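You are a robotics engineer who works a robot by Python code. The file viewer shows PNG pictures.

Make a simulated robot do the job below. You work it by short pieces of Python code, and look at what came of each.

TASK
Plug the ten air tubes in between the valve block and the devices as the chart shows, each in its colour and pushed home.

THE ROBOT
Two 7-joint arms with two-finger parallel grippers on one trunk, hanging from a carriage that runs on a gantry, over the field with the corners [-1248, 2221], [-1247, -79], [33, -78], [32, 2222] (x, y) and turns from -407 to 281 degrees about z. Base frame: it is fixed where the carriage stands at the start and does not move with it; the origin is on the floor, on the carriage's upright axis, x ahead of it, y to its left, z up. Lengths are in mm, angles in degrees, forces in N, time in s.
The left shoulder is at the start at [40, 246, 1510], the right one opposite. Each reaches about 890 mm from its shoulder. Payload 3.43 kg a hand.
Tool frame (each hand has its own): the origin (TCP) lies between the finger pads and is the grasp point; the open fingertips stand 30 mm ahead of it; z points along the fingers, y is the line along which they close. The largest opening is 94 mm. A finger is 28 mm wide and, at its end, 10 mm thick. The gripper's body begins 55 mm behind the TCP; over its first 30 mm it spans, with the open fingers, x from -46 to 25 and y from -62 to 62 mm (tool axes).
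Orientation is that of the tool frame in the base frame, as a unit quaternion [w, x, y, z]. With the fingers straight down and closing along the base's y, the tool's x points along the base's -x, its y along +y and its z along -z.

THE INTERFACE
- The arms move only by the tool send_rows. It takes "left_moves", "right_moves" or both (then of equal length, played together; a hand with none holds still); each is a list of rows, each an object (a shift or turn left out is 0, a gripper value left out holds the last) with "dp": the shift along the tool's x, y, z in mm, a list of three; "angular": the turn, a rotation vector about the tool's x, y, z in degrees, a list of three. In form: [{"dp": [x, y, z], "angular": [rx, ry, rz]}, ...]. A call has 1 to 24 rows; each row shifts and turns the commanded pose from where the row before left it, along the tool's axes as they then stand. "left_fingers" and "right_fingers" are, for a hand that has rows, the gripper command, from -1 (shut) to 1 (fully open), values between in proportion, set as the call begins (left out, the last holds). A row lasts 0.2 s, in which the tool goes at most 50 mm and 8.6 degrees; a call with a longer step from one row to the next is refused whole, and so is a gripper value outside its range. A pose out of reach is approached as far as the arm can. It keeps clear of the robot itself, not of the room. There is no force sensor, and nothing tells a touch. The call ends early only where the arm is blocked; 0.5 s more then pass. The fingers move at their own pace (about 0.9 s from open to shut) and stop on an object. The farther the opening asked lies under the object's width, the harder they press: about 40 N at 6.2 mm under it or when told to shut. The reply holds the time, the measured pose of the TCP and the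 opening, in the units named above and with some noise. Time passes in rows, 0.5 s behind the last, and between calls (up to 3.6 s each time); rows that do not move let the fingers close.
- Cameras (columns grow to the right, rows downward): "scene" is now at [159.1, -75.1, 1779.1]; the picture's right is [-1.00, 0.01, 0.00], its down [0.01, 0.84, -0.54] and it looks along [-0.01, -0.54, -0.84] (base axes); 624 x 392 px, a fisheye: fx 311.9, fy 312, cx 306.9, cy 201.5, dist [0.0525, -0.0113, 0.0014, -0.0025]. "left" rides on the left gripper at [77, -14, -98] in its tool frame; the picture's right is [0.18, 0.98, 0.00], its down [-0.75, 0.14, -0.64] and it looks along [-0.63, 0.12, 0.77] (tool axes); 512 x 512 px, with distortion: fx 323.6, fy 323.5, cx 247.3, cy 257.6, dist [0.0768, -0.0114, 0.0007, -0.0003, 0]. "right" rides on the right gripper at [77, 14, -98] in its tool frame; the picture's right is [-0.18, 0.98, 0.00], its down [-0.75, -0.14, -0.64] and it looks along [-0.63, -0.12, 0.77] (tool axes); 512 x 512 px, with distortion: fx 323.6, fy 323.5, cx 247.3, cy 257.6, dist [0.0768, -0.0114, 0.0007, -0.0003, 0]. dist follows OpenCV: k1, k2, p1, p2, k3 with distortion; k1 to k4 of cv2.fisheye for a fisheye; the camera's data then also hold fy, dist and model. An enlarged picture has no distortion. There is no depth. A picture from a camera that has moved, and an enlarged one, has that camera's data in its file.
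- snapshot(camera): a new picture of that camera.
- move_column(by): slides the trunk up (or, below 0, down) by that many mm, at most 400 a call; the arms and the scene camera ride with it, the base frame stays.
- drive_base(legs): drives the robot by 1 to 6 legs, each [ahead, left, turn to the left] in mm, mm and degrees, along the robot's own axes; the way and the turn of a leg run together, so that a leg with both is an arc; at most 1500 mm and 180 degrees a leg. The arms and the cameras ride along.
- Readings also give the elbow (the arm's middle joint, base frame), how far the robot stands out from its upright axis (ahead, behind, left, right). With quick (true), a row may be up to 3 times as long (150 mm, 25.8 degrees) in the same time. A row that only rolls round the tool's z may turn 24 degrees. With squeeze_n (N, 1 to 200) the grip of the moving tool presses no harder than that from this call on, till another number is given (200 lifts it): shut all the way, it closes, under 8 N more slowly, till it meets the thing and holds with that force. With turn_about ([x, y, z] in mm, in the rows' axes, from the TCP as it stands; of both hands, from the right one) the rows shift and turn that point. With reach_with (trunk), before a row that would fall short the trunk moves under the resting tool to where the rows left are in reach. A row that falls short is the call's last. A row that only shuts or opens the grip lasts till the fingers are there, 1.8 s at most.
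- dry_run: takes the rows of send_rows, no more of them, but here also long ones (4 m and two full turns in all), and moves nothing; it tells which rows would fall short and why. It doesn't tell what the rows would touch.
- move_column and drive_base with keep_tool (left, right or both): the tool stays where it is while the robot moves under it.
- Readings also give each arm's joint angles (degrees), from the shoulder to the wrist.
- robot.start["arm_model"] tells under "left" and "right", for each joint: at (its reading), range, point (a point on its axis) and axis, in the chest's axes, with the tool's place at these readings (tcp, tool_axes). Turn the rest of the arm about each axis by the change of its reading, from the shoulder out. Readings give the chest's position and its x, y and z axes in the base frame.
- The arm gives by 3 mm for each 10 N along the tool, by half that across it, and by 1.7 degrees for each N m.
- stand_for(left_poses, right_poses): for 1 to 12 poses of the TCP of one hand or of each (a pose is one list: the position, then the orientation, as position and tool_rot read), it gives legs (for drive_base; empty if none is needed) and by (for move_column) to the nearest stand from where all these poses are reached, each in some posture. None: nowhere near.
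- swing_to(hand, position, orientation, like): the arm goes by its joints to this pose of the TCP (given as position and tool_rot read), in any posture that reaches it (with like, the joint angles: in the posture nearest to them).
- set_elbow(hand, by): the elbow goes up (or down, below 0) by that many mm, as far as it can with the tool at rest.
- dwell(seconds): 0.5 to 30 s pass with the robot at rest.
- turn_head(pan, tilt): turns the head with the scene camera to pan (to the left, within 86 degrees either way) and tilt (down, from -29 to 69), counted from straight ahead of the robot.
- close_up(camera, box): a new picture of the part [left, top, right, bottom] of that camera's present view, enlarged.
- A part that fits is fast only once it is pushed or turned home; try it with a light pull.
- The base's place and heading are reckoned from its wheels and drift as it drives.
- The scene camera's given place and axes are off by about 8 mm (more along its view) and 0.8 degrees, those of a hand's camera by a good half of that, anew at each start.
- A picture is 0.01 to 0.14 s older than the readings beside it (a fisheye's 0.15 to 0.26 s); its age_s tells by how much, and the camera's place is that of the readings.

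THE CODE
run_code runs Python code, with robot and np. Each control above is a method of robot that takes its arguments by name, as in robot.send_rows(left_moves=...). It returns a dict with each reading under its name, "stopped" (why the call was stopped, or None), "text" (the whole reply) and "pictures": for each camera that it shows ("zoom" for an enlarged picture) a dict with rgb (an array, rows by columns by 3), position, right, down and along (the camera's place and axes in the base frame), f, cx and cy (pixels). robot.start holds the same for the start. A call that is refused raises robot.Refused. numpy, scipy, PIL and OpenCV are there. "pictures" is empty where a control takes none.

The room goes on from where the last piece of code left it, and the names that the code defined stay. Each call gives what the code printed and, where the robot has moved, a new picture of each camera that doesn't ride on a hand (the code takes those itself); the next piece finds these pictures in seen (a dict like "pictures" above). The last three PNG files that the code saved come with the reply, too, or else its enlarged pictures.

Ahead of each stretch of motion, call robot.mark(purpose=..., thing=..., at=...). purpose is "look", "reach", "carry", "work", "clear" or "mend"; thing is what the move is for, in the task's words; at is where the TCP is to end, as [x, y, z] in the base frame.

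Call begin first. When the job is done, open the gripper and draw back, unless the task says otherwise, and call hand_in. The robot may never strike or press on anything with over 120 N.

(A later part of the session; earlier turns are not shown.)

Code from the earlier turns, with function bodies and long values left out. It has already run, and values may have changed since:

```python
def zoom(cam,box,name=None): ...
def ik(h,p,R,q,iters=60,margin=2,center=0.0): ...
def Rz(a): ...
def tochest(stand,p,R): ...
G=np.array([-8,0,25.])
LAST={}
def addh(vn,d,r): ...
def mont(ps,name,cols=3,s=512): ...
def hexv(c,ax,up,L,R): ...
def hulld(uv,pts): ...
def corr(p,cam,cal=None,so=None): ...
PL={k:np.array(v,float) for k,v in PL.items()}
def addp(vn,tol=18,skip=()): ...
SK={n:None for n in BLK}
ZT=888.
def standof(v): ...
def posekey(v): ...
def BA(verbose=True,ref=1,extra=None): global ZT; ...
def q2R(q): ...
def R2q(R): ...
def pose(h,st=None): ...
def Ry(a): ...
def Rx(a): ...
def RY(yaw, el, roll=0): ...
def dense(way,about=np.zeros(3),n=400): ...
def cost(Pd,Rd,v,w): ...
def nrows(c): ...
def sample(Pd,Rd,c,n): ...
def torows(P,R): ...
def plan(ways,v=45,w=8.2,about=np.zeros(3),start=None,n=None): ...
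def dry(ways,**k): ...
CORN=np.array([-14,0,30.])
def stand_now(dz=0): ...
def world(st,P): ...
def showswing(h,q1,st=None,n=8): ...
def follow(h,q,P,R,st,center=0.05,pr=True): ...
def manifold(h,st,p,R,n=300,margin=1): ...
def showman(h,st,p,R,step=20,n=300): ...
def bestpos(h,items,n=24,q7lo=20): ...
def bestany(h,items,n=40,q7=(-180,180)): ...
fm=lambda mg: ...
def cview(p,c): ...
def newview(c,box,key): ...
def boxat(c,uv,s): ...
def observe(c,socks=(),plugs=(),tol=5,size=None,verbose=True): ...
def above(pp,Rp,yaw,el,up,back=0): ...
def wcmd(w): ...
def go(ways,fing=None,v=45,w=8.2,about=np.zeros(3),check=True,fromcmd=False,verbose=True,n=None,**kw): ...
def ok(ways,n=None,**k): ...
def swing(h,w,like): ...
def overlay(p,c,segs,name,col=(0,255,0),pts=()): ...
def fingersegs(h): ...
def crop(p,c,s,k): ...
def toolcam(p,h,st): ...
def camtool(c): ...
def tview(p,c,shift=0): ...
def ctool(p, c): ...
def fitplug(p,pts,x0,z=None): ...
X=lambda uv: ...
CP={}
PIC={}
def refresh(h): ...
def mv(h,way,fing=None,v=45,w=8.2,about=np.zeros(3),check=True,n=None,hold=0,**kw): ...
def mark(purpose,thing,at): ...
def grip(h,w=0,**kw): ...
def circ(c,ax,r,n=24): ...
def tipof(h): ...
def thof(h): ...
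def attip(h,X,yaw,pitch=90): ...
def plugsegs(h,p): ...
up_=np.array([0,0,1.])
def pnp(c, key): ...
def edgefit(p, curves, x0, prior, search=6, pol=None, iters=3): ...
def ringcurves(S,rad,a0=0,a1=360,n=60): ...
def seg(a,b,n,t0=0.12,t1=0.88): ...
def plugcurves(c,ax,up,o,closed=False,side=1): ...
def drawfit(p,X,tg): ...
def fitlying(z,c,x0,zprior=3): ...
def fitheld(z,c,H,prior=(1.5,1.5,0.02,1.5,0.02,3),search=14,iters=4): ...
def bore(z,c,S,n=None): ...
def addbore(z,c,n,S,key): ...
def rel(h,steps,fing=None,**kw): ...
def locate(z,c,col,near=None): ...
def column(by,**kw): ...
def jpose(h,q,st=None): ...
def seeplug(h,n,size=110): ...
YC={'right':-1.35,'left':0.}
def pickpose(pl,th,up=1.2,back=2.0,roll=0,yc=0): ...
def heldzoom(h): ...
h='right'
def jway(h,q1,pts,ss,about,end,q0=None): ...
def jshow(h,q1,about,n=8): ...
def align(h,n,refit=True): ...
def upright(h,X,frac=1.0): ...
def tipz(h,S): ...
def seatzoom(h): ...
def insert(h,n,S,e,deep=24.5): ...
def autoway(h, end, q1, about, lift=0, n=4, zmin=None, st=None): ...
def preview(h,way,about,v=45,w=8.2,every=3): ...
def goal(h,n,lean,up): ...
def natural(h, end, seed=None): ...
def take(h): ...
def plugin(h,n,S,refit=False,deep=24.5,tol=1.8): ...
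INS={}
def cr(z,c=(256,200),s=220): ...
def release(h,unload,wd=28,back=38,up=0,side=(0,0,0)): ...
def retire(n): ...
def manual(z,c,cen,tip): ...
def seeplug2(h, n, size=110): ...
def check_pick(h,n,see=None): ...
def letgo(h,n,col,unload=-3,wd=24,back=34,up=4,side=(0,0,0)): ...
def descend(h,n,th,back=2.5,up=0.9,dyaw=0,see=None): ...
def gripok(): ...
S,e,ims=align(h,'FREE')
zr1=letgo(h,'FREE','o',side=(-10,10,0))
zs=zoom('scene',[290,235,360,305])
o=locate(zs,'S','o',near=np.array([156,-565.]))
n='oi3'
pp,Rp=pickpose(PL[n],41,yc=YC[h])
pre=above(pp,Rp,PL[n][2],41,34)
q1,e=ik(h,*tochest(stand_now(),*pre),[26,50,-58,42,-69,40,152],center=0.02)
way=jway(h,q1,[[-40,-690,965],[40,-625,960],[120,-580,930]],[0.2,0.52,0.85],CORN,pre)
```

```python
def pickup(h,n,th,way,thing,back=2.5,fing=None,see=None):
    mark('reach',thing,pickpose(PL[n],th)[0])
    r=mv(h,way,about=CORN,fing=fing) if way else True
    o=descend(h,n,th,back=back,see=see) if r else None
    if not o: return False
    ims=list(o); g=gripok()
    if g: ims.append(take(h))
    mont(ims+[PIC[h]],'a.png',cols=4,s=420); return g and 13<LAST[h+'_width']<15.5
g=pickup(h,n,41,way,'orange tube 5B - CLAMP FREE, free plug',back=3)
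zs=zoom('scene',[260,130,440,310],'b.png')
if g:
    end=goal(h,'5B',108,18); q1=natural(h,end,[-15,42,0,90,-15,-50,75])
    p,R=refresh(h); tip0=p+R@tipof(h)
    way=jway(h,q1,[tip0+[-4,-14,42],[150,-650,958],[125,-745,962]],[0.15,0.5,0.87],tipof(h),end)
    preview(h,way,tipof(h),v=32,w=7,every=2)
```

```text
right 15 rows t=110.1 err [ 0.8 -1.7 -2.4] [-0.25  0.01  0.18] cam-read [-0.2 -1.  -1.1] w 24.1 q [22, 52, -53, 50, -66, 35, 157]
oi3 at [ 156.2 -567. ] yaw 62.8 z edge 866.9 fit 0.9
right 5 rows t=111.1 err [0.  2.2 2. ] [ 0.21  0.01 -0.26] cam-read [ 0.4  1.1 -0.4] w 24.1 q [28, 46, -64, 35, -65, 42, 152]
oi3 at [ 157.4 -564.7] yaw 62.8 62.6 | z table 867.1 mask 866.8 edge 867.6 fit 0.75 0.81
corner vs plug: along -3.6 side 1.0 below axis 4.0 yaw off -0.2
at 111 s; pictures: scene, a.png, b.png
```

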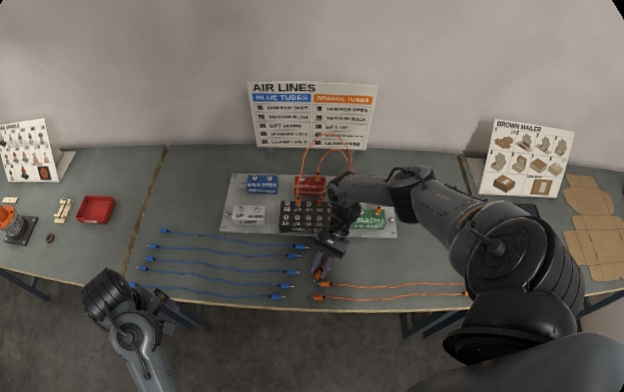

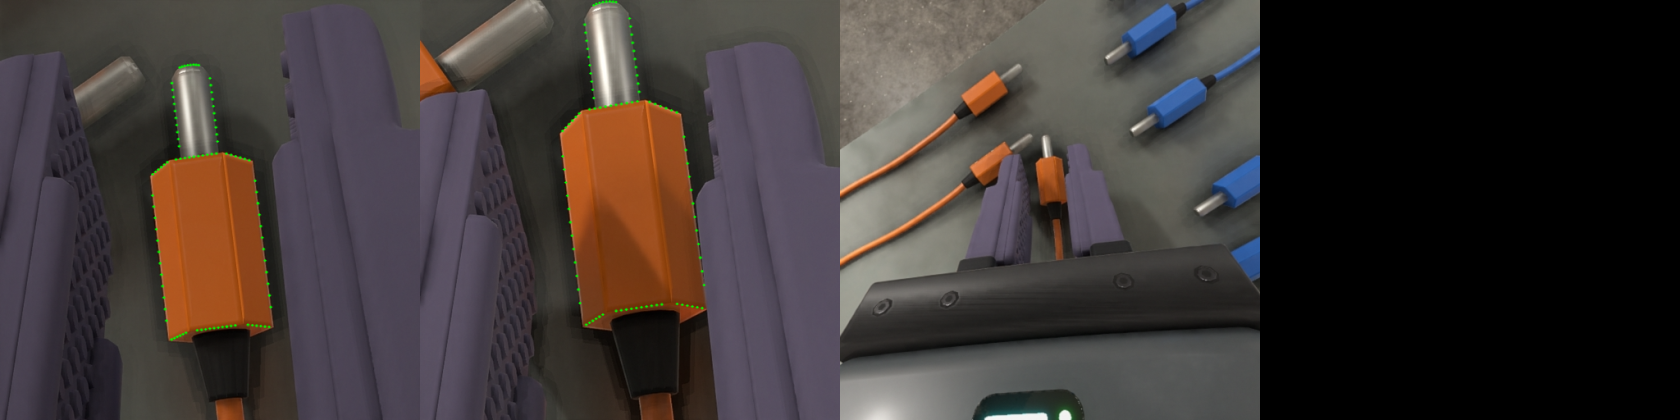

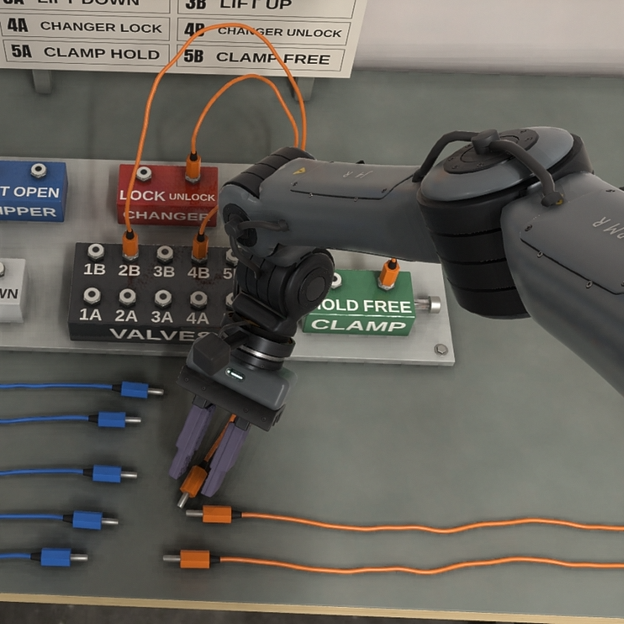

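```python
def trim(h,n,back=2.5,see=None):
    a,s,b=INS['d']; t=Rz(PL[n][2])[:,0]; p,R=CP[h]
    mv(h,[(p+(-back-a)*t-s*np.cross(up_,t)+[0,0,min(0,b-6.2)],R)],check=False,hold=1)
    im2,d,ax=check_pick(h,n,see); INS['d']=(d@ax,d@np.cross(up_,ax),-d[2]); return im2
def descend(h,n,th,back=2.5,up=0.7,dyaw=0,see=None):
    pl,cc,z,im=seeplug2(h,n); PL[n]=pl
    pp,Rp=pickpose(np.r_[cc[:2],pl[2]+dyaw],th,up=up+np.clip(cc[2]-6.93-ZT,-1.5,1.5),back=back,yc=YC[h])
    r=mv(h,[(pp+[0,0,15],Rp),(pp,Rp)],v=12,w=3,hold=1)
    if r is None: return None
    im2,d,ax=check_pick(h,n,see); INS['d']=(d@ax,d@np.cross(up_,ax),-d[2])
    a,s,b=INS['d']
    if not gripok() and abs(a+back)<5 and abs(s)<3.5 and b>2.5: im2=trim(h,n,back,see)
    return im,im2
im2=trim(h,n,3)
if gripok():
    im3=take(h); mont([im2,im3],'a.png',cols=2)
    end=goal(h,'5B',108,18); q1=natural(h,end,[-15,42,0,90,-15,-50,75])
    p,R=refresh(h); tip0=p+R@tipof(h)
    way=jway(h,q1,[tip0+[-4,-14,42],[150,-650,958],[125,-745,962]],[0.15,0.5,0.87],tipof(h),end)
    preview(h,way,tipof(h),v=32,w=7,every=2)
```

```text
right 2 rows t=111.7 err [-0.6 -1.9  0.3] [-0.07 -0.09 -0.01] cam-read [ 1.5 -0.7  0.3] w 24.1 q [29, 45, -66, 34, -65, 43, 152]
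oi3 at [ 157.  -566.2] yaw 62.8 62.6 | z table 867.1 mask 867.4 edge 868.1 fit 0.75 0.86
corner vs plug: along -3.3 side -0.1 below axis 6.3 yaw off -0.3
grip t 112.4 w 14.7 moved [-0.5 -0.1 -0.1] None
held {'c': array([-6.79, -1.3 , 28.56]), 'ax': array([0.65, 0.  , 0.76])} [-0.01  0.05 -0.   -0.22  0.   -0.38] 0.83
posture [-25.  44.   2.  93.  -3. -46.  74.] margin 41.0
   0 pt [ 170. -541.  868.] cam [ 150. -612. 1029.] wrist [  84. -710. 1016.] q [ 29.  44. -66.  32. -66.  43. 150.]
   2 pt [ 168. -546.  893.] cam [ 139. -600. 1060.] wrist [  83. -705. 1053.] q [ 17.  53. -45.  52. -66.  28. 148.]
   4 pt [ 165. -561.  917.] cam [ 122. -589. 1087.] wrist [  79. -699. 1094.] q [  7.  60. -36.  70. -59.  21. 147.]
   6 pt [ 160. -589.  938.] cam [ 105. -585. 1107.] wrist [  69. -696. 1134.] q [ -3.  67. -28.  82. -51.  14. 145.]
   8 pt [ 154. -625.  953.] cam [  85. -592. 1113.] wrist [  55. -697. 1160.] q [-13.  73. -21.  89. -41.  10. 140.]
   10 pt [ 148. -659.  959.] cam [  70. -596. 1106.] wrist [  43. -691. 1173.] q [-24.  77. -16.  94. -29.   3. 136.]
   12 pt [ 139. -690.  961.] cam [  68. -593. 1093.] wrist [  43. -669. 1181.] q [-29.  81. -16. 100. -20. -11. 135.]
   14 pt [ 129. -722.  962.] cam [  67. -597. 1071.] wrist [  44. -650. 1175.] q [-30.  81. -18. 103. -12. -25. 128.]
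   16 pt [ 123. -764.  956.] cam [  74. -615. 1040.] wrist [  59. -644. 1155.] q [-24.  74. -22. 100.  -7. -39. 115.]
   18 pt [ 121. -793.  937.] cam [  86. -635. 1009.] wrist [  76. -652. 1127.] q [-16.  66. -25.  93.  -4. -45. 105.]
18 rows (True, 'every row is in reach')
at 112 s; pictures: scene, a.png
```

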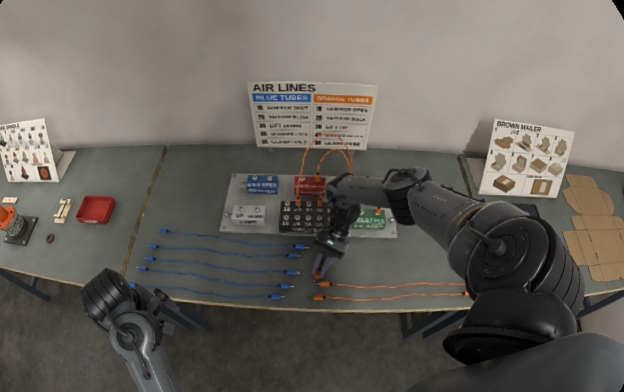

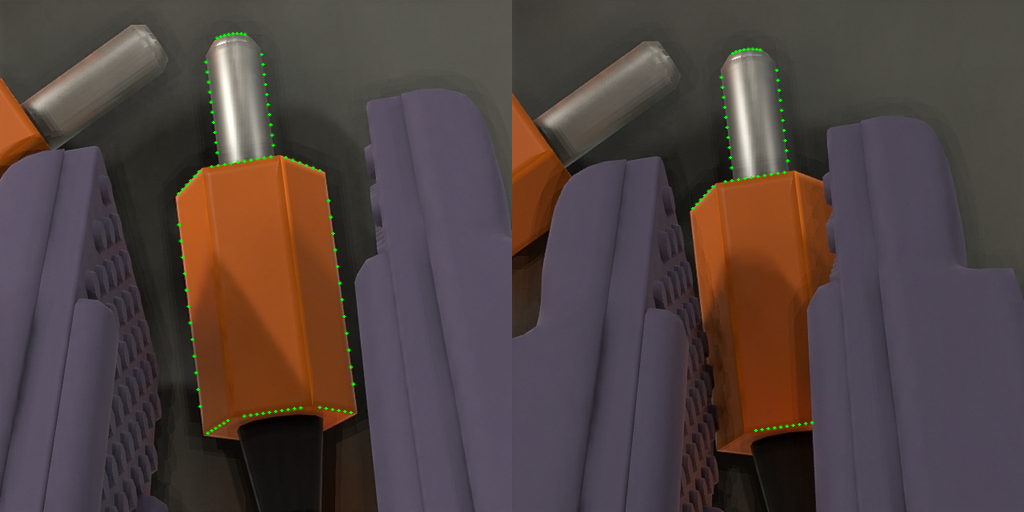

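```python
def carry(h,n,lean,way,thing,auto=True,v=32,w=7,**kw):
    mark('carry',thing,goal(h,n,lean,-16)[0])
    r=mv(h,way,about=tipof(h),v=v,w=w,**kw)
    if r is None: return False
    S,e,ims=align(h,n); INS['S']=S; INS['e']=e; mont(ims,'c.png')
    if not auto or np.linalg.norm(e[:2])>4.5 or not 12<e[2]<25: print('paused'); return False
    return plugin(h,n,S)
good=carry(h,'5B',108,way,'orange tube plug to valve port 5B')
```

```text
right 18 rows t=116.4 err [ 0.7  3.2 -1. ] [-0.09  0.14 -0.22] cam-read [-0.6  0.4  0.3] w 14.7 q [-4, 72, -44, 93, -4, -45, 115]
held change [-0.02  0.01 -0.   -0.28  0.   -0.11] 0.67
Rv21 [('5B', [-1.1, 2.2]), ('5A', [-0.8, 1.9]), ('4A', [-1.2, 1.7]), ('3B', [-1.4, 1.7]), ('3A', [-1.5, 1.6])]
shift [-0.63  0.9  -0.76] [0.03 0.04 0.04] res 2.56 | tip-socket [ 1.46  2.16 17.8 ] axis [ 0.01  0.   -1.  ]
right 4 rows t=117.7 err [-0.9 -2.3  0.9] [ 0.04 -0.29  0.13] cam-read [-0.3 -0.8  0.4] w 14.7 q [-4, 70, -45, 90, -2, -44, 113]
held change [ 0.02  0.01 -0.    0.02  0.   -0.22] 0.67
Rv22 [('5A', [-1.1, -1.3]), ('4A', [-0.8, -1.2]), ('3A', [-0.4, -1.2])]
bore fit 0.97
shift [-1.53 -0.23  0.82] [0.03 0.04 0.03] res 1.11 | tip-socket [ 0.05 -1.    2.87] axis [ 0.01  0.   -1.  ]
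t=118.9 asked [ -0.1   1.  -10.4] cam [ 1.5  0.7 -7.6] read [-0.1  0.1 -8. ] rot [0.05 0.24 0.54] w 14.7 None
entered [ 1.6  -0.25 -4.78]
t=120.1 asked [  0.   0. -17.] cam [ -1.3  -0.1 -12.1] read [ -0.6   1.8 -11.4] rot [-0.74 -0.28 -0.12] w 14.7 None
pushed [  0.42  -0.91 -16.56]
t=121.1 asked [ 0.  0. 12.] cam [ 1.5 -0.2 -0.1] read [ 0.7 -1.6  1.1] rot [ 0.89  0.21 -0.02] w 14.7 None
pulled [  1.71  -0.44 -17.03]
at 121 s; pictures: scene, c.png, a.png
```

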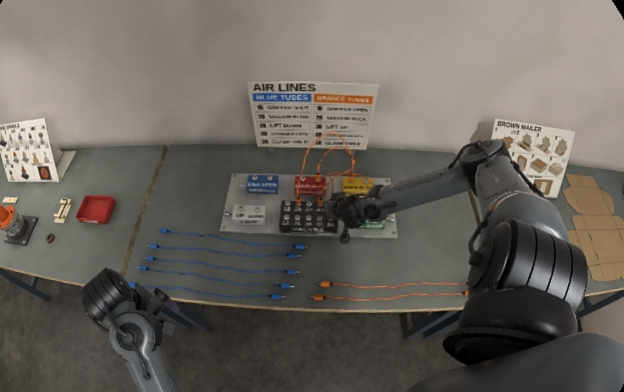

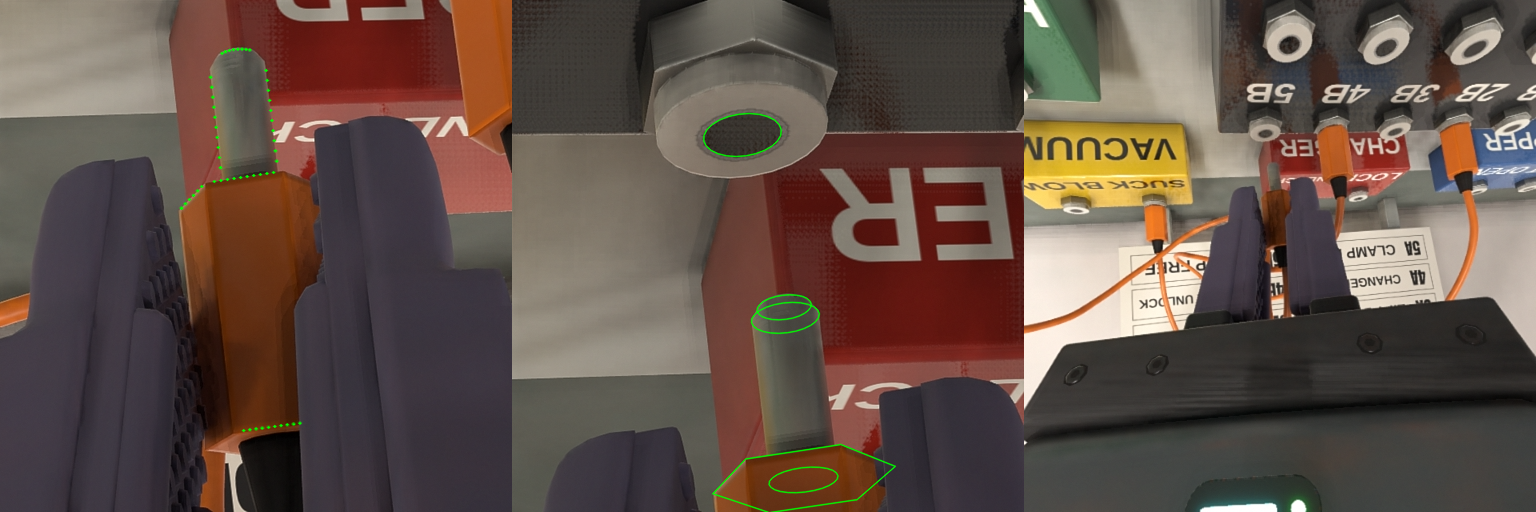

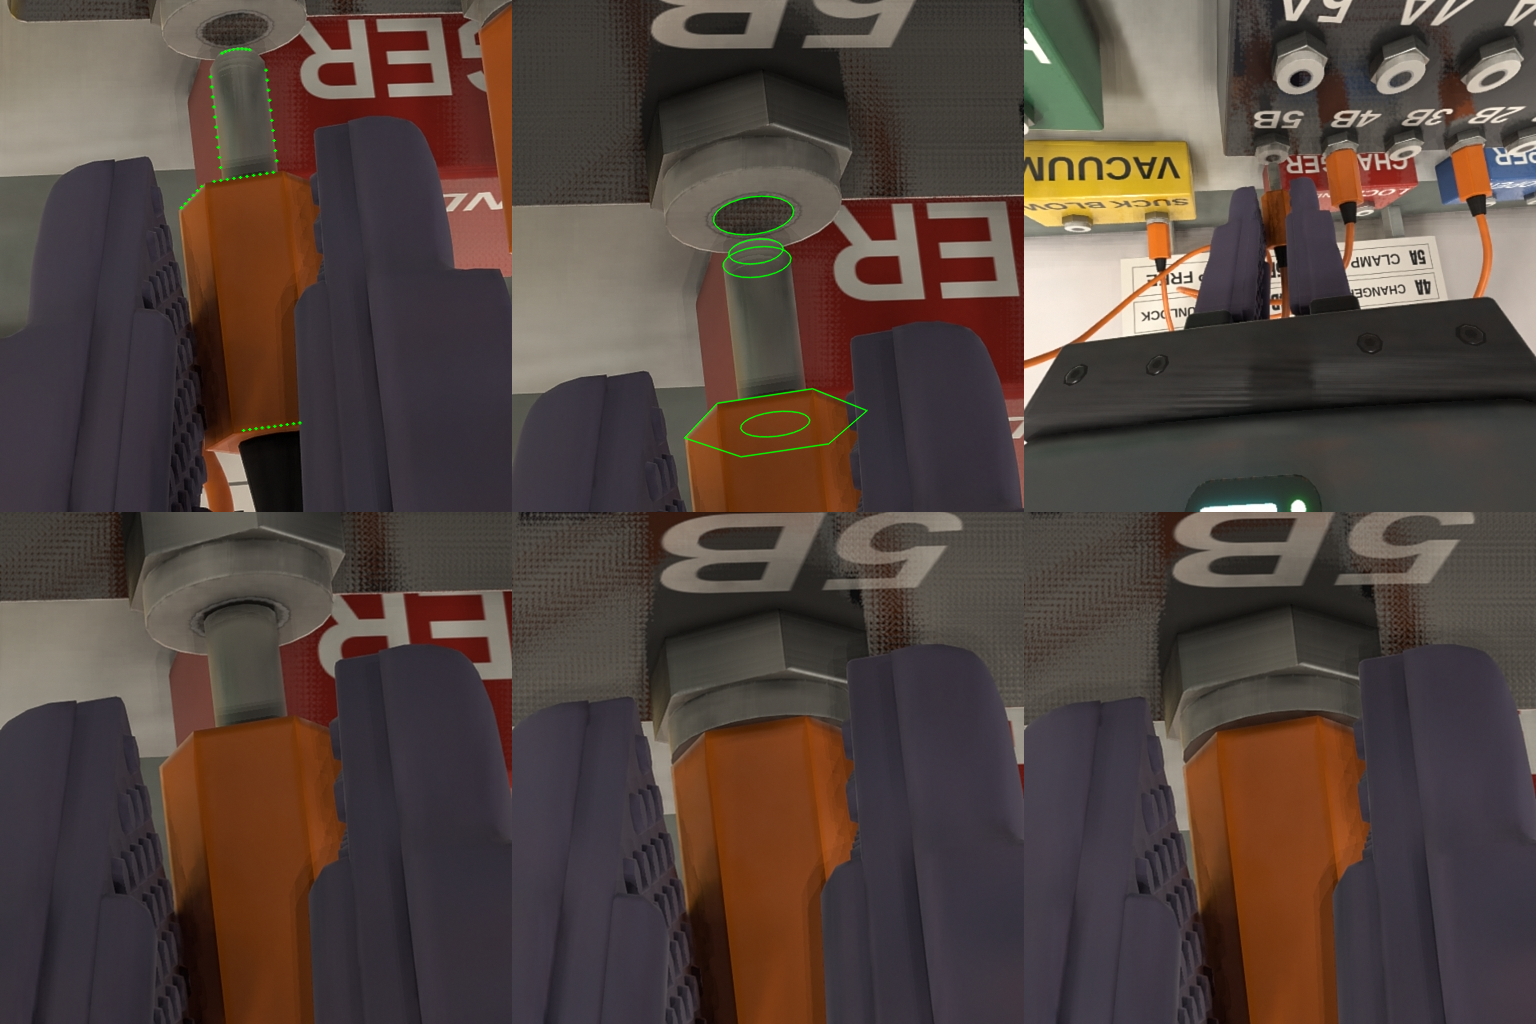

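```python
zr1=letgo(h,'5B','o',side=(-3,10,0))
mont([zr1,PIC[h],zoom('scene',[270,130,450,310])],'a.png')
for pl_ in [(-85,-655,157),(-105,-690,168),(-60,-615,148)]:
  for hd in (-26,-10):
    s=''
    for zc in (1470,1511,1550,1590):
        mg,Q=bestany('right',[((30,-75,hd,zc),*pickpose(pl_,th)) for th in (36,42)],n=40,q7=(-120,120)); s+=f'  z{zc} '+fm(mg)
    print(pl_,hd,s)
showman(h,(30,-75,-26,1550),*pickpose((-85,-655,157),40),step=30)
for zc in (1420,1450,1470):
    mg,Q=bestany('right',[((30,-75,-26,zc),SK['OPEN']+[0,0,15]-RY(l,90+th)@G,RY(l,90+th)) for th in (36,41) for l in (80,90,100,110)],n=12); print(zc,fm(mg))
```

```text
released t 122.8 [-12.6  32.2  32.2] w 24.6 None
(-85, -655, 157) -26   z1470 3/6  z1511 18/12  z1550 21/25  z1590 -/-
(-85, -655, 157) -10   z1470 12/18  z1511 16/20  z1550 24/29  z1590 -/27
(-105, -690, 168) -26   z1470 6/8  z1511 22/20  z1550 26/29  z1590 -/-
(-105, -690, 168) -10   z1470 12/19  z1511 23/20  z1550 28/33  z1590 -/23
(-60, -615, 148) -26   z1470 4/7  z1511 13/9  z1550 19/20  z1590 -/22
(-60, -615, 148) -10   z1470 13/18  z1511 15/19  z1550 22/20  z1590 8/27
    [  9.  23.   9.  33.  30. -94. -56.] m 21 elbow [ -32. -471. 1248.]
    [  5.  26.  16.  38. -17. -96. -16.] m 19 elbow [ -58. -479. 1253.]
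    [ 12.  30.  13.  25. -41. -90.   7.] m 23 elbow [ -39. -511. 1273.]
1420 35/42/49/49/37/41/47/54
1450 23/36/42/45/24/37/44/49
1470 -/27/36/40/-/29/38/43
at 123 s; pictures: scene, a.png
```

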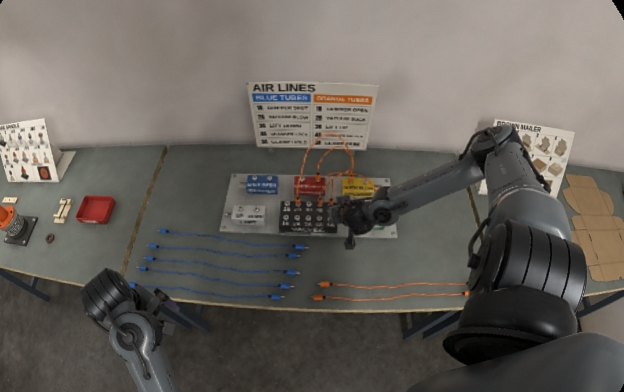

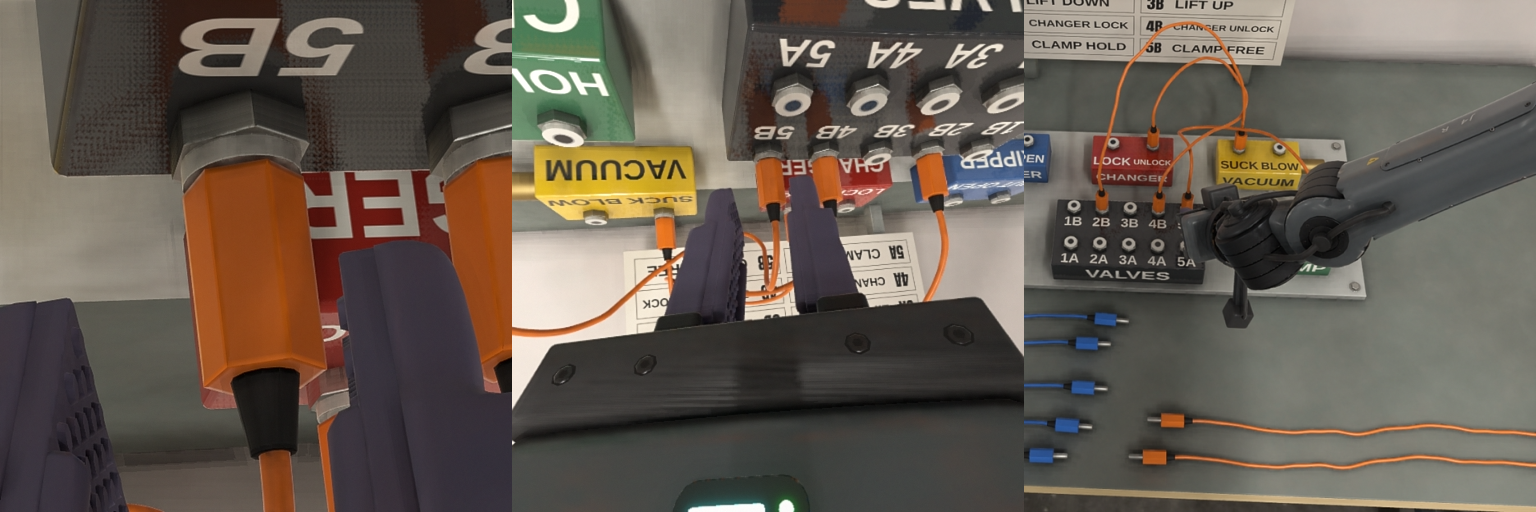

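```python
o=locate(zoom('scene',[290,250,350,310]),'S','o',near=PL['oi4']); print(o); n='oi4'; PL[n]=o[0][0]; PL['oi5']=o[1][0]
pp,Rp=pickpose(PL[n],37,yc=YC[h]); pre=above(pp,Rp,PL[n][2],37,34)
for dz in (0,40): print(dz); showman(h,stand_now(dz),pp,Rp,step=25); print(); showman(h,stand_now(dz),*pre,step=25)
print(LAST['right_joint angles'])
```

```text
[(array([ 135.74, -534.15,    0.37]), np.float64(0.46), array([125.,  41.])), (array([ 155.66, -491.46,    1.25]), np.float64(0.36), array([ 41., 126.]))]
0
    [ -36.   35.   -2.   85.  -18.   13. -164.] m 8 elbow [-250. -425. 1270.]
    [ -24.   56.  -42.   85.   17.   13. -138.] m 34 elbow [-216. -527. 1315.]
    [ 155.  125.  141.   85.   15.   13. -139.] m 6 elbow [-220. -523. 1313.]
    [  -1.   62.  -79.   83.   36.    8. -124.] m 48 elbow [-164. -570. 1328.]
    [ -18.   59.  -53.   85.   24.   12. -133.] m 39 elbow [-201. -544. 1321.]
    [ 159.  123.  133.   85.   21.   13. -136.] m 11 elbow [-209. -535. 1318.]
    [  23.   60. -116.   80.   51.   -0. -112.] m 31 elbow [-109. -592. 1331.]
    [ 35.  -9. 114.  77.  66. -99. -22.] m 14 elbow [ 133. -368. 1228.]
    [ 36. -11. 117.  80.  54. -98. -12.] m 12 elbow [ 142. -363. 1233.]
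    [ 42. -12. 135.  85. -11. -97.  37.] m 11 elbow [ 167. -362. 1250.]
    [ 42. -11. 137.  85. -16. -97.  41.] m 10 elbow [ 166. -364. 1250.]
    [ 41.  -8. 145.  81. -49. -98.  66.] m 2 elbow [ 153. -378. 1243.]
    [-17.  -3.  54.  76. -70. -18. 155.] m 14 elbow [-120. -286. 1184.]
    [-13.  -5.  61.  74. -74. -24. 151.] m 10 elbow [ -98. -282. 1180.]
    [-24.   4.  40.  78. -60.  -7. 163.] m 9 elbow [-167. -303. 1198.]

    [ -40.   30.    8.   92.  -26.    8. -167.] m 5 elbow [-265. -399. 1272.]
    [ -31.   59.  -34.   93.   15.   10. -139.] m 33 elbow [-234. -533. 1339.]
    [ 150.  120.  143.   93.   17.   10. -138.] m 4 elbow [-229. -538. 1341.]
    [   1.   68.  -82.   91.   37.    5. -124.] m 47 elbow [-168. -588. 1358.]
    [ -16.   65.  -58.   92.   28.    8. -130.] m 42 elbow [-200. -567. 1352.]
    [ 151.  119.  142.   93.   18.   10. -137.] m 5 elbow [-227. -541. 1342.]
    [  35.   63. -131.   88.   55.   -5. -112.] m 16 elbow [ -94. -612. 1360.]
    [  32.  -16.  106.   86.   65. -106.  -13.] m 7 elbow [ 137. -332. 1226.]
    [  38.  -17.  115.   91.   41. -103.    3.] m 6 elbow [ 161. -334. 1243.]
    [  46.  -14.  134.   93.   -9. -101.   37.] m 9 elbow [ 185. -357. 1265.]
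    [  46.  -13.  137.   93.  -17. -101.   42.] m 10 elbow [ 185. -362. 1266.]
    [-19.  -4.  54.  85. -73. -19. 162.] m 10 elbow [-129. -273. 1188.]
    [-12.  -8.  65.  82. -80. -28. 157.] m 4 elbow [ -87. -268. 1180.]
    [-22.  -2.  49.  85. -69. -16. 164.] m 8 elbow [-145. -278. 1192.]
40
    [ -29.   36.  -12.   75.  -12.   18. -163.] m 9 elbow [-224. -439. 1296.]
    [ -18.   50.  -46.   74.   17.   18. -138.] m 34 elbow [-196. -511. 1325.]
    [ 161.  130.  136.   75.   16.   18. -140.] m 9 elbow [-199. -508. 1324.]
    [  -1.   55.  -78.   72.   36.   12. -123.] m 48 elbow [-155. -547. 1334.]
    [ -12.   53.  -58.   74.   25.   16. -132.] m 40 elbow [-181. -527. 1330.]
    [ 163.  129.  132.   74.   19.   17. -137.] m 7 elbow [-195. -514. 1325.]
    [  14.   54. -105.   69.   48.    5. -111.] m 36 elbow [-114. -564. 1336.]
    [ 37.   3. 131.  61.  71. -84. -39.] m 13 elbow [ 105. -432. 1272.]
    [ 37.  -2. 127.  67.  56. -89. -22.] m 20 elbow [ 121. -405. 1271.]
    [ 37.  -5. 126.  70.  46. -90. -12.] m 18 elbow [ 129. -394. 1272.]
    [ 38.  -8. 131.  75.  15. -92.  15.] m 15 elbow [ 142. -374. 1275.]
    [ 37.  -9. 136.  75. -16. -92.  40.] m 11 elbow [ 139. -367. 1272.]
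    [ 25.  -7. 132.  60. -74. -82.  97.] m 10 elbow [  74. -352. 1237.]
    [ -5.  -5.  74.  60. -75. -32. 135.] m 9 elbow [ -58. -304. 1215.]
    [-17.   3.  45.  65. -62.  -9. 151.] m 21 elbow [-133. -316. 1226.]
    [-11.  -2.  61.  62. -70. -21. 142.] m 14 elbow [ -92. -305. 1218.]
    [-24.  12.  28.  69. -50.   3. 164.] m 8 elbow [-176. -341. 1243.]

    [ -35.   32.    1.   83.  -22.   13. -168.] m 4 elbow [-245. -412. 1300.]
    [ -22.   55.  -44.   83.   18.   14. -138.] m 34 elbow [-212. -527. 1351.]
    [ 157.  125.  137.   84.   18.   14. -138.] m 10 elbow [-212. -526. 1351.]
    [  -4.   61.  -74.   82.   34.    9. -125.] m 47 elbow [-170. -563. 1362.]
    [ -16.   58.  -55.   83.   25.   12. -132.] m 40 elbow [-196. -543. 1357.]
    [ 158.  124.  135.   83.   19.   13. -137.] m 12 elbow [-210. -529. 1352.]
    [  21.   59. -114.   79.   50.    1. -112.] m 33 elbow [-111. -588. 1366.]
    [ 33.  -5. 114.  70.  82. -98. -38.] m 2 elbow [ 115. -389. 1262.]
    [ 35.  -8. 116.  74.  68. -97. -25.] m 15 elbow [ 129. -377. 1267.]
    [ 37. -10. 119.  78.  52. -97. -12.] m 13 elbow [ 142. -368. 1273.]
    [ 42. -11. 135.  84. -11. -96.  37.] m 12 elbow [ 163. -363. 1288.]
    [ 42. -11. 136.  84. -16. -96.  41.] m 11 elbow [ 162. -364. 1288.]
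    [ 39.  -7. 145.  78. -56. -97.  72.] m 2 elbow [ 142. -379. 1276.]
    [-18.  -1.  50.  74. -68. -15. 155.] m 16 elbow [-130. -292. 1226.]
    [-12.  -6.  63.  72. -75. -25. 149.] m 9 elbow [ -89. -285. 1218.]
    [-24.   5.  38.  77. -59.  -6. 163.] m 9 elbow [-168. -308. 1238.]
[-7.9, 73.5, -44.9, 97.8, 1.9, -48.3, 113.8]
at 123 s; pictures: 585_zoom.png
```

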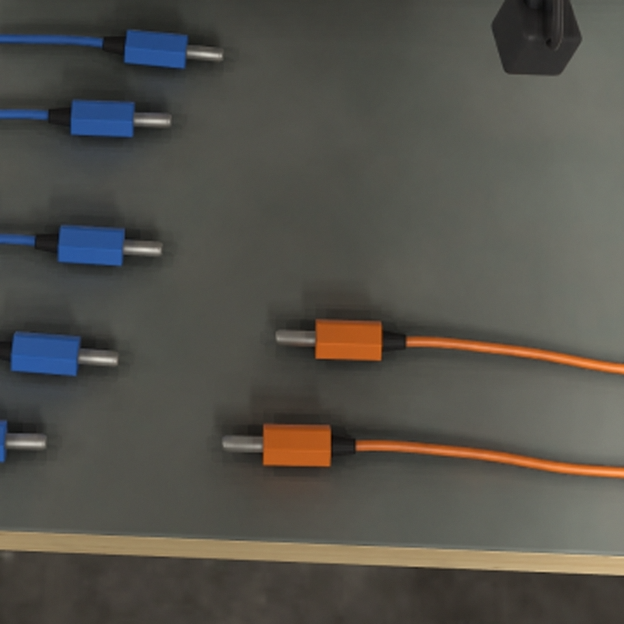

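```python
mark('reach','orange tube for 1B - GRIPPER OPEN, inner plug',pp)
column(40); refresh(h)
q1,e=ik(h,*tochest(stand_now(),*pre),[-18,-1,50,74,-68,-15,155],center=0); print(q1.round(),e); jshow(h,q1,CORN,10)
way=autoway(h,pre,q1,CORN,lift=15); preview(h,way,CORN,every=2)
```

```text
column t 123.9 [29.7, -74.5, 1553.6] None
[-18.  -1.  51.  75. -68. -15. 155.] 0.06072183593205531
   0.0 pt [ 111. -766. 1007.] z [ 0.2  -0.63 -0.75] y [ 0.95  0.31 -0.01]
   0.1 pt [ 158. -748.  993.] z [ 0.26 -0.55 -0.79] y [0.96 0.24 0.15]
   0.2 pt [ 193. -732.  984.] z [ 0.31 -0.47 -0.83] y [0.95 0.12 0.29]
   0.3 pt [ 217. -719.  977.] z [ 0.37 -0.39 -0.85] y [ 0.91 -0.02  0.4 ]
   0.4 pt [ 229. -707.  969.] z [ 0.42 -0.3  -0.86] y [ 0.85 -0.19  0.48]
   0.5 pt [ 230. -693.  959.] z [ 0.47 -0.22 -0.85] y [ 0.77 -0.38  0.52]
   0.6 pt [ 222. -676.  946.] z [ 0.53 -0.14 -0.84] y [ 0.65 -0.56  0.51]
   0.7 pt [ 206. -652.  932.] z [ 0.6  -0.07 -0.8 ] y [ 0.51 -0.74  0.45]
   0.8 pt [ 185. -621.  917.] z [ 0.66 -0.02 -0.75] y [ 0.35 -0.87  0.34]
   0.9 pt [ 160. -582.  904.] z [ 0.73  0.01 -0.68] y [ 0.18 -0.97  0.18]
   1.0 pt [ 134. -535.  895.] z [ 0.8   0.01 -0.6 ] y [ 0.01 -1.    0.  ]
   0 pt [ 113. -766. 1006.] cam [  74. -602. 1045.] wrist [  65. -618. 1162.] q [ -7.  73. -46.  98.   2. -48. 114.]
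   2 pt [ 116. -739.  998.] cam [  84. -578. 1056.] wrist [  57. -610. 1167.] q [-12.  74. -42. 100.  -1. -43. 127.]
   4 pt [ 118. -707.  988.] cam [  96. -556. 1070.] wrist [  46. -602. 1168.] q [-17.  75. -38. 102.  -2. -35. 141.]
   6 pt [ 121. -677.  977.] cam [ 106. -541. 1083.] wrist [  35. -595. 1163.] q [-22.  74. -33. 102.  -2. -28. 154.]
   8 pt [ 124. -649.  965.] cam [ 113. -534. 1094.] wrist [  26. -590. 1153.] q [-28.  70. -26. 102.  -3. -21. 165.]
   10 pt [ 126. -622.  951.] cam [ 115. -534. 1100.] wrist [  14. -584. 1137.] q [-36.  57.  -9.  99. -12. -14. 168.]
   12 pt [ 128. -597.  936.] cam [ 113. -538. 1098.] wrist [   2. -577. 1115.] q [-37.  41.   5.  95. -25.  -9. 167.]
   14 pt [ 130. -572.  920.] cam [ 105. -544. 1089.] wrist [ -12. -565. 1088.] q [-34.  26.  16.  90. -38.  -5. 166.]
   16 pt [ 133. -548.  904.] cam [  92. -549. 1073.] wrist [ -26. -548. 1057.] q [-30.  14.  27.  83. -49.  -3. 166.]
   18 pt [ 134. -536.  895.] cam [  83. -550. 1060.] wrist [ -34. -537. 1039.] q [-26.   7.  36.  78. -57.  -4. 164.]
18 rows (True, 'every row is in reach')
at 124 s; pictures: scene
```

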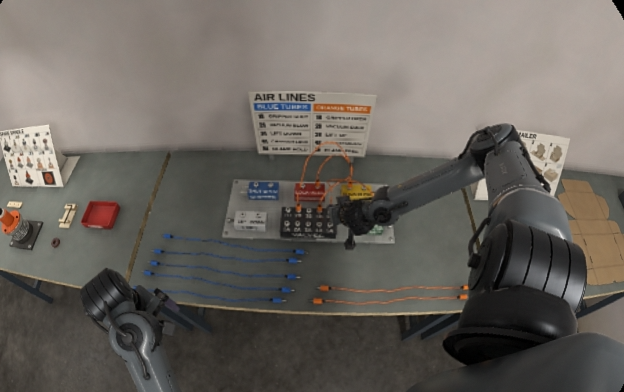

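```python
g=pickup(h,n,37,way,'orange tube for 1B - GRIPPER OPEN, inner plug')
if g:
    end=goal(h,'1B',100,18); q1=natural(h,end,[5,40,-10,70,-15,-55,80])
    p,R=refresh(h); tip0=p+R@tipof(h)
    way=jway(h,q1,[tip0+[8,-12,40],[220,-625,945],[262,-735,955]],[0.12,0.48,0.85],tipof(h),end)
    preview(h,way,tipof(h),v=32,w=7,every=2)
```

```text
right 18 rows t=127.9 err [-0.5 -0.1  0.9] [ 0.26  0.36 -0.26] cam-read [-0.7  0.4  0.5] w 24.6 q [-30, 13, 26, 80, -48, 2, 172]
oi4 at [ 133.9 -533.3] yaw 0.2 z edge 867.3 fit 0.98
right 6 rows t=129.2 err [ 1.1 -1.   0.9] [-0.29 -0.39 -0.04] cam-read [ 1.  -0.6 -0.2] w 24.6 q [-25, 13, 26, 69, -49, 5, 165]
oi4 at [ 135.9 -533.5] yaw 0.4 0.0 | z table 867.1 mask 865.9 edge 868.3 fit 0.56 0.88
corner vs plug: along -3.1 side -1.0 below axis 5.6 yaw off -0.2
grip t 130.2 w 14.2 moved [-0.8 -0.6  0.2] None
held {'c': array([-8.21, -1.18, 28.61]), 'ax': array([0.6 , 0.01, 0.8 ])} [-1.56  0.17 -0.   -0.59 -0.    0.13] 0.87
posture [ 10.  37. -23.  69.  -3. -55.  81.] margin 60.0
   0 pt [ 163. -536.  867.] cam [  80. -550. 1026.] wrist [ -36. -536. 1005.] q [-23.  11.  30.  68. -52.   2. 162.]
   2 pt [ 168. -543.  897.] cam [  97. -543. 1062.] wrist [ -21. -545. 1047.] q [-25.   7.  35.  79. -56.  -9. 156.]
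   4 pt [ 177. -556.  917.] cam [ 120. -537. 1087.] wrist [   3. -558. 1084.] q [-24.   7.  36.  86. -56. -19. 149.]
   6 pt [ 191. -576.  930.] cam [ 146. -536. 1100.] wrist [  33. -571. 1113.] q [-22.   8.  35.  91. -55. -28. 141.]
   8 pt [ 206. -600.  939.] cam [ 170. -537. 1104.] wrist [  65. -584. 1135.] q [-19.  10.  32.  93. -52. -36. 132.]
   10 pt [ 220. -626.  945.] cam [ 190. -541. 1101.] wrist [  96. -595. 1150.] q [-17.  12.  28.  93. -46. -42. 121.]
   12 pt [ 235. -654.  950.] cam [ 214. -549. 1095.] wrist [ 134. -605. 1164.] q [-13.  16.  21.  93. -38. -49. 111.]
   14 pt [ 250. -686.  953.] cam [ 233. -563. 1083.] wrist [ 171. -615. 1171.] q [-10.  22.  12.  90. -27. -54. 100.]
   16 pt [ 260. -722.  955.] cam [ 244. -582. 1067.] wrist [ 201. -626. 1169.] q [ -5.  29.   1.  86. -17. -56.  91.]
   18 pt [ 264. -765.  948.] cam [ 251. -612. 1041.] wrist [ 228. -644. 1154.] q [  3.  35. -13.  77.  -7. -56.  83.]
   20 pt [ 265. -793.  937.] cam [ 252. -633. 1020.] wrist [ 242. -657. 1136.] q [  9.  36. -21.  69.  -2. -55.  79.]
20 rows (True, 'every row is in reach')
at 130 s; pictures: scene, a.png
```

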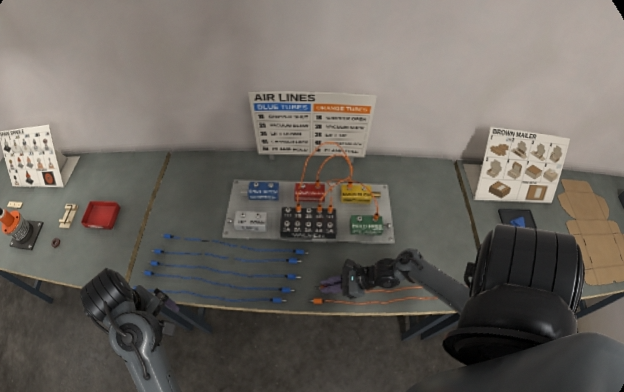

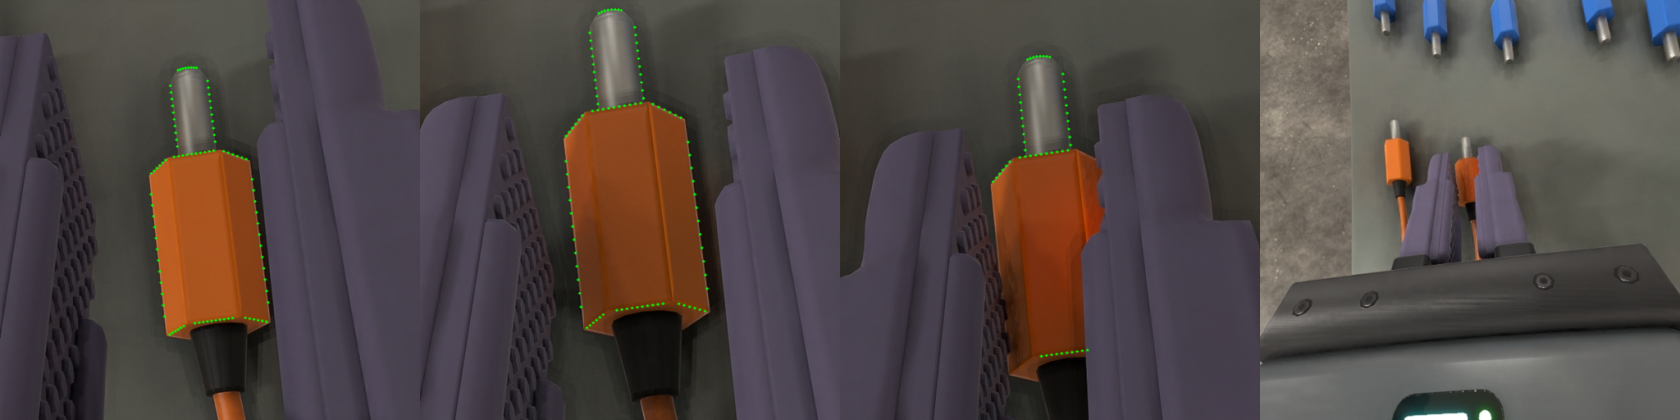

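```python
good=carry(h,'1B',100,way,'orange tube plug to valve port 1B')
zs=zoom('scene',[260,140,440,320],'b.png')
```

```text
right 20 rows t=134.6 err [ 1.7  0.1 -0.3] [0.14 0.2  0.06] cam-read [ 1.5 -1.7  0.2] w 14.2 q [14, 42, -31, 69, -10, -54, 94]
held change [ 0.03  0.41  0.    0.63 -0.    1.81] 0.76
Rv23 [('1B', [-0.0, -1.8]), ('1A', [-0.1, -1.1]), ('2A', [-0.6, -1.2]), ('3B', [-0.9, -1.9]), ('3A', [-1.0, -1.3])]
shift [-0.23  0.01  1.25] [0.01 0.04 0.04] res 1.4 | tip-socket [ 1.83  0.07 16.37] axis [-0.  0. -1.]
right 2 rows t=135.5 err [-0.2  0.9 -1.4] [ 0.12  0.05 -0.  ] cam-read [ 1.4 -0.4  1. ] w 14.2 q [14, 40, -33, 66, -8, -53, 93]
held change [ 0.04 -0.33 -0.   -0.87  0.    0.76] 0.78
Rv24 [('1A', [-1.1, 0.1]), ('2A', [-1.3, 0.1]), ('3B', [-1.2, -0.1]), ('3A', [-1.4, 0.0]), ('DOWN', [-0.7, 0.1])]
bore fit 0.87
shift [-1.12  0.51  0.37] [0.01 0.02 0.02] res 1.6 | tip-socket [0.72 0.63 2.9 ] axis [-0.  0. -1.]
t=136.7 asked [ -0.7  -0.6 -10.4] cam [-2.5 -1.1 -8.5] read [-0.2 -0.6 -8.5] rot [-0.18 -0.17 -0.04] w 14.2 None
entered [-1.64 -0.62 -5.52]
t=138.0 asked [  0.   0. -17.] cam [  2.9  -0.4 -10.8] read [ 1.5 -0.2 -9. ] rot [-0.5  -0.17  0.12] w 14.2 None
pushed [  1.4   -1.39 -16.12]
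t=138.9 asked [ 0.  0. 12.] cam [-0.4  1.   1.2] read [-1.6 -0.2  1. ] rot [0.86 0.2  0.47] w 14.2 None
pulled [  1.01   0.39 -15.32]
at 139 s; pictures: scene, c.png, a.png, b.png
```

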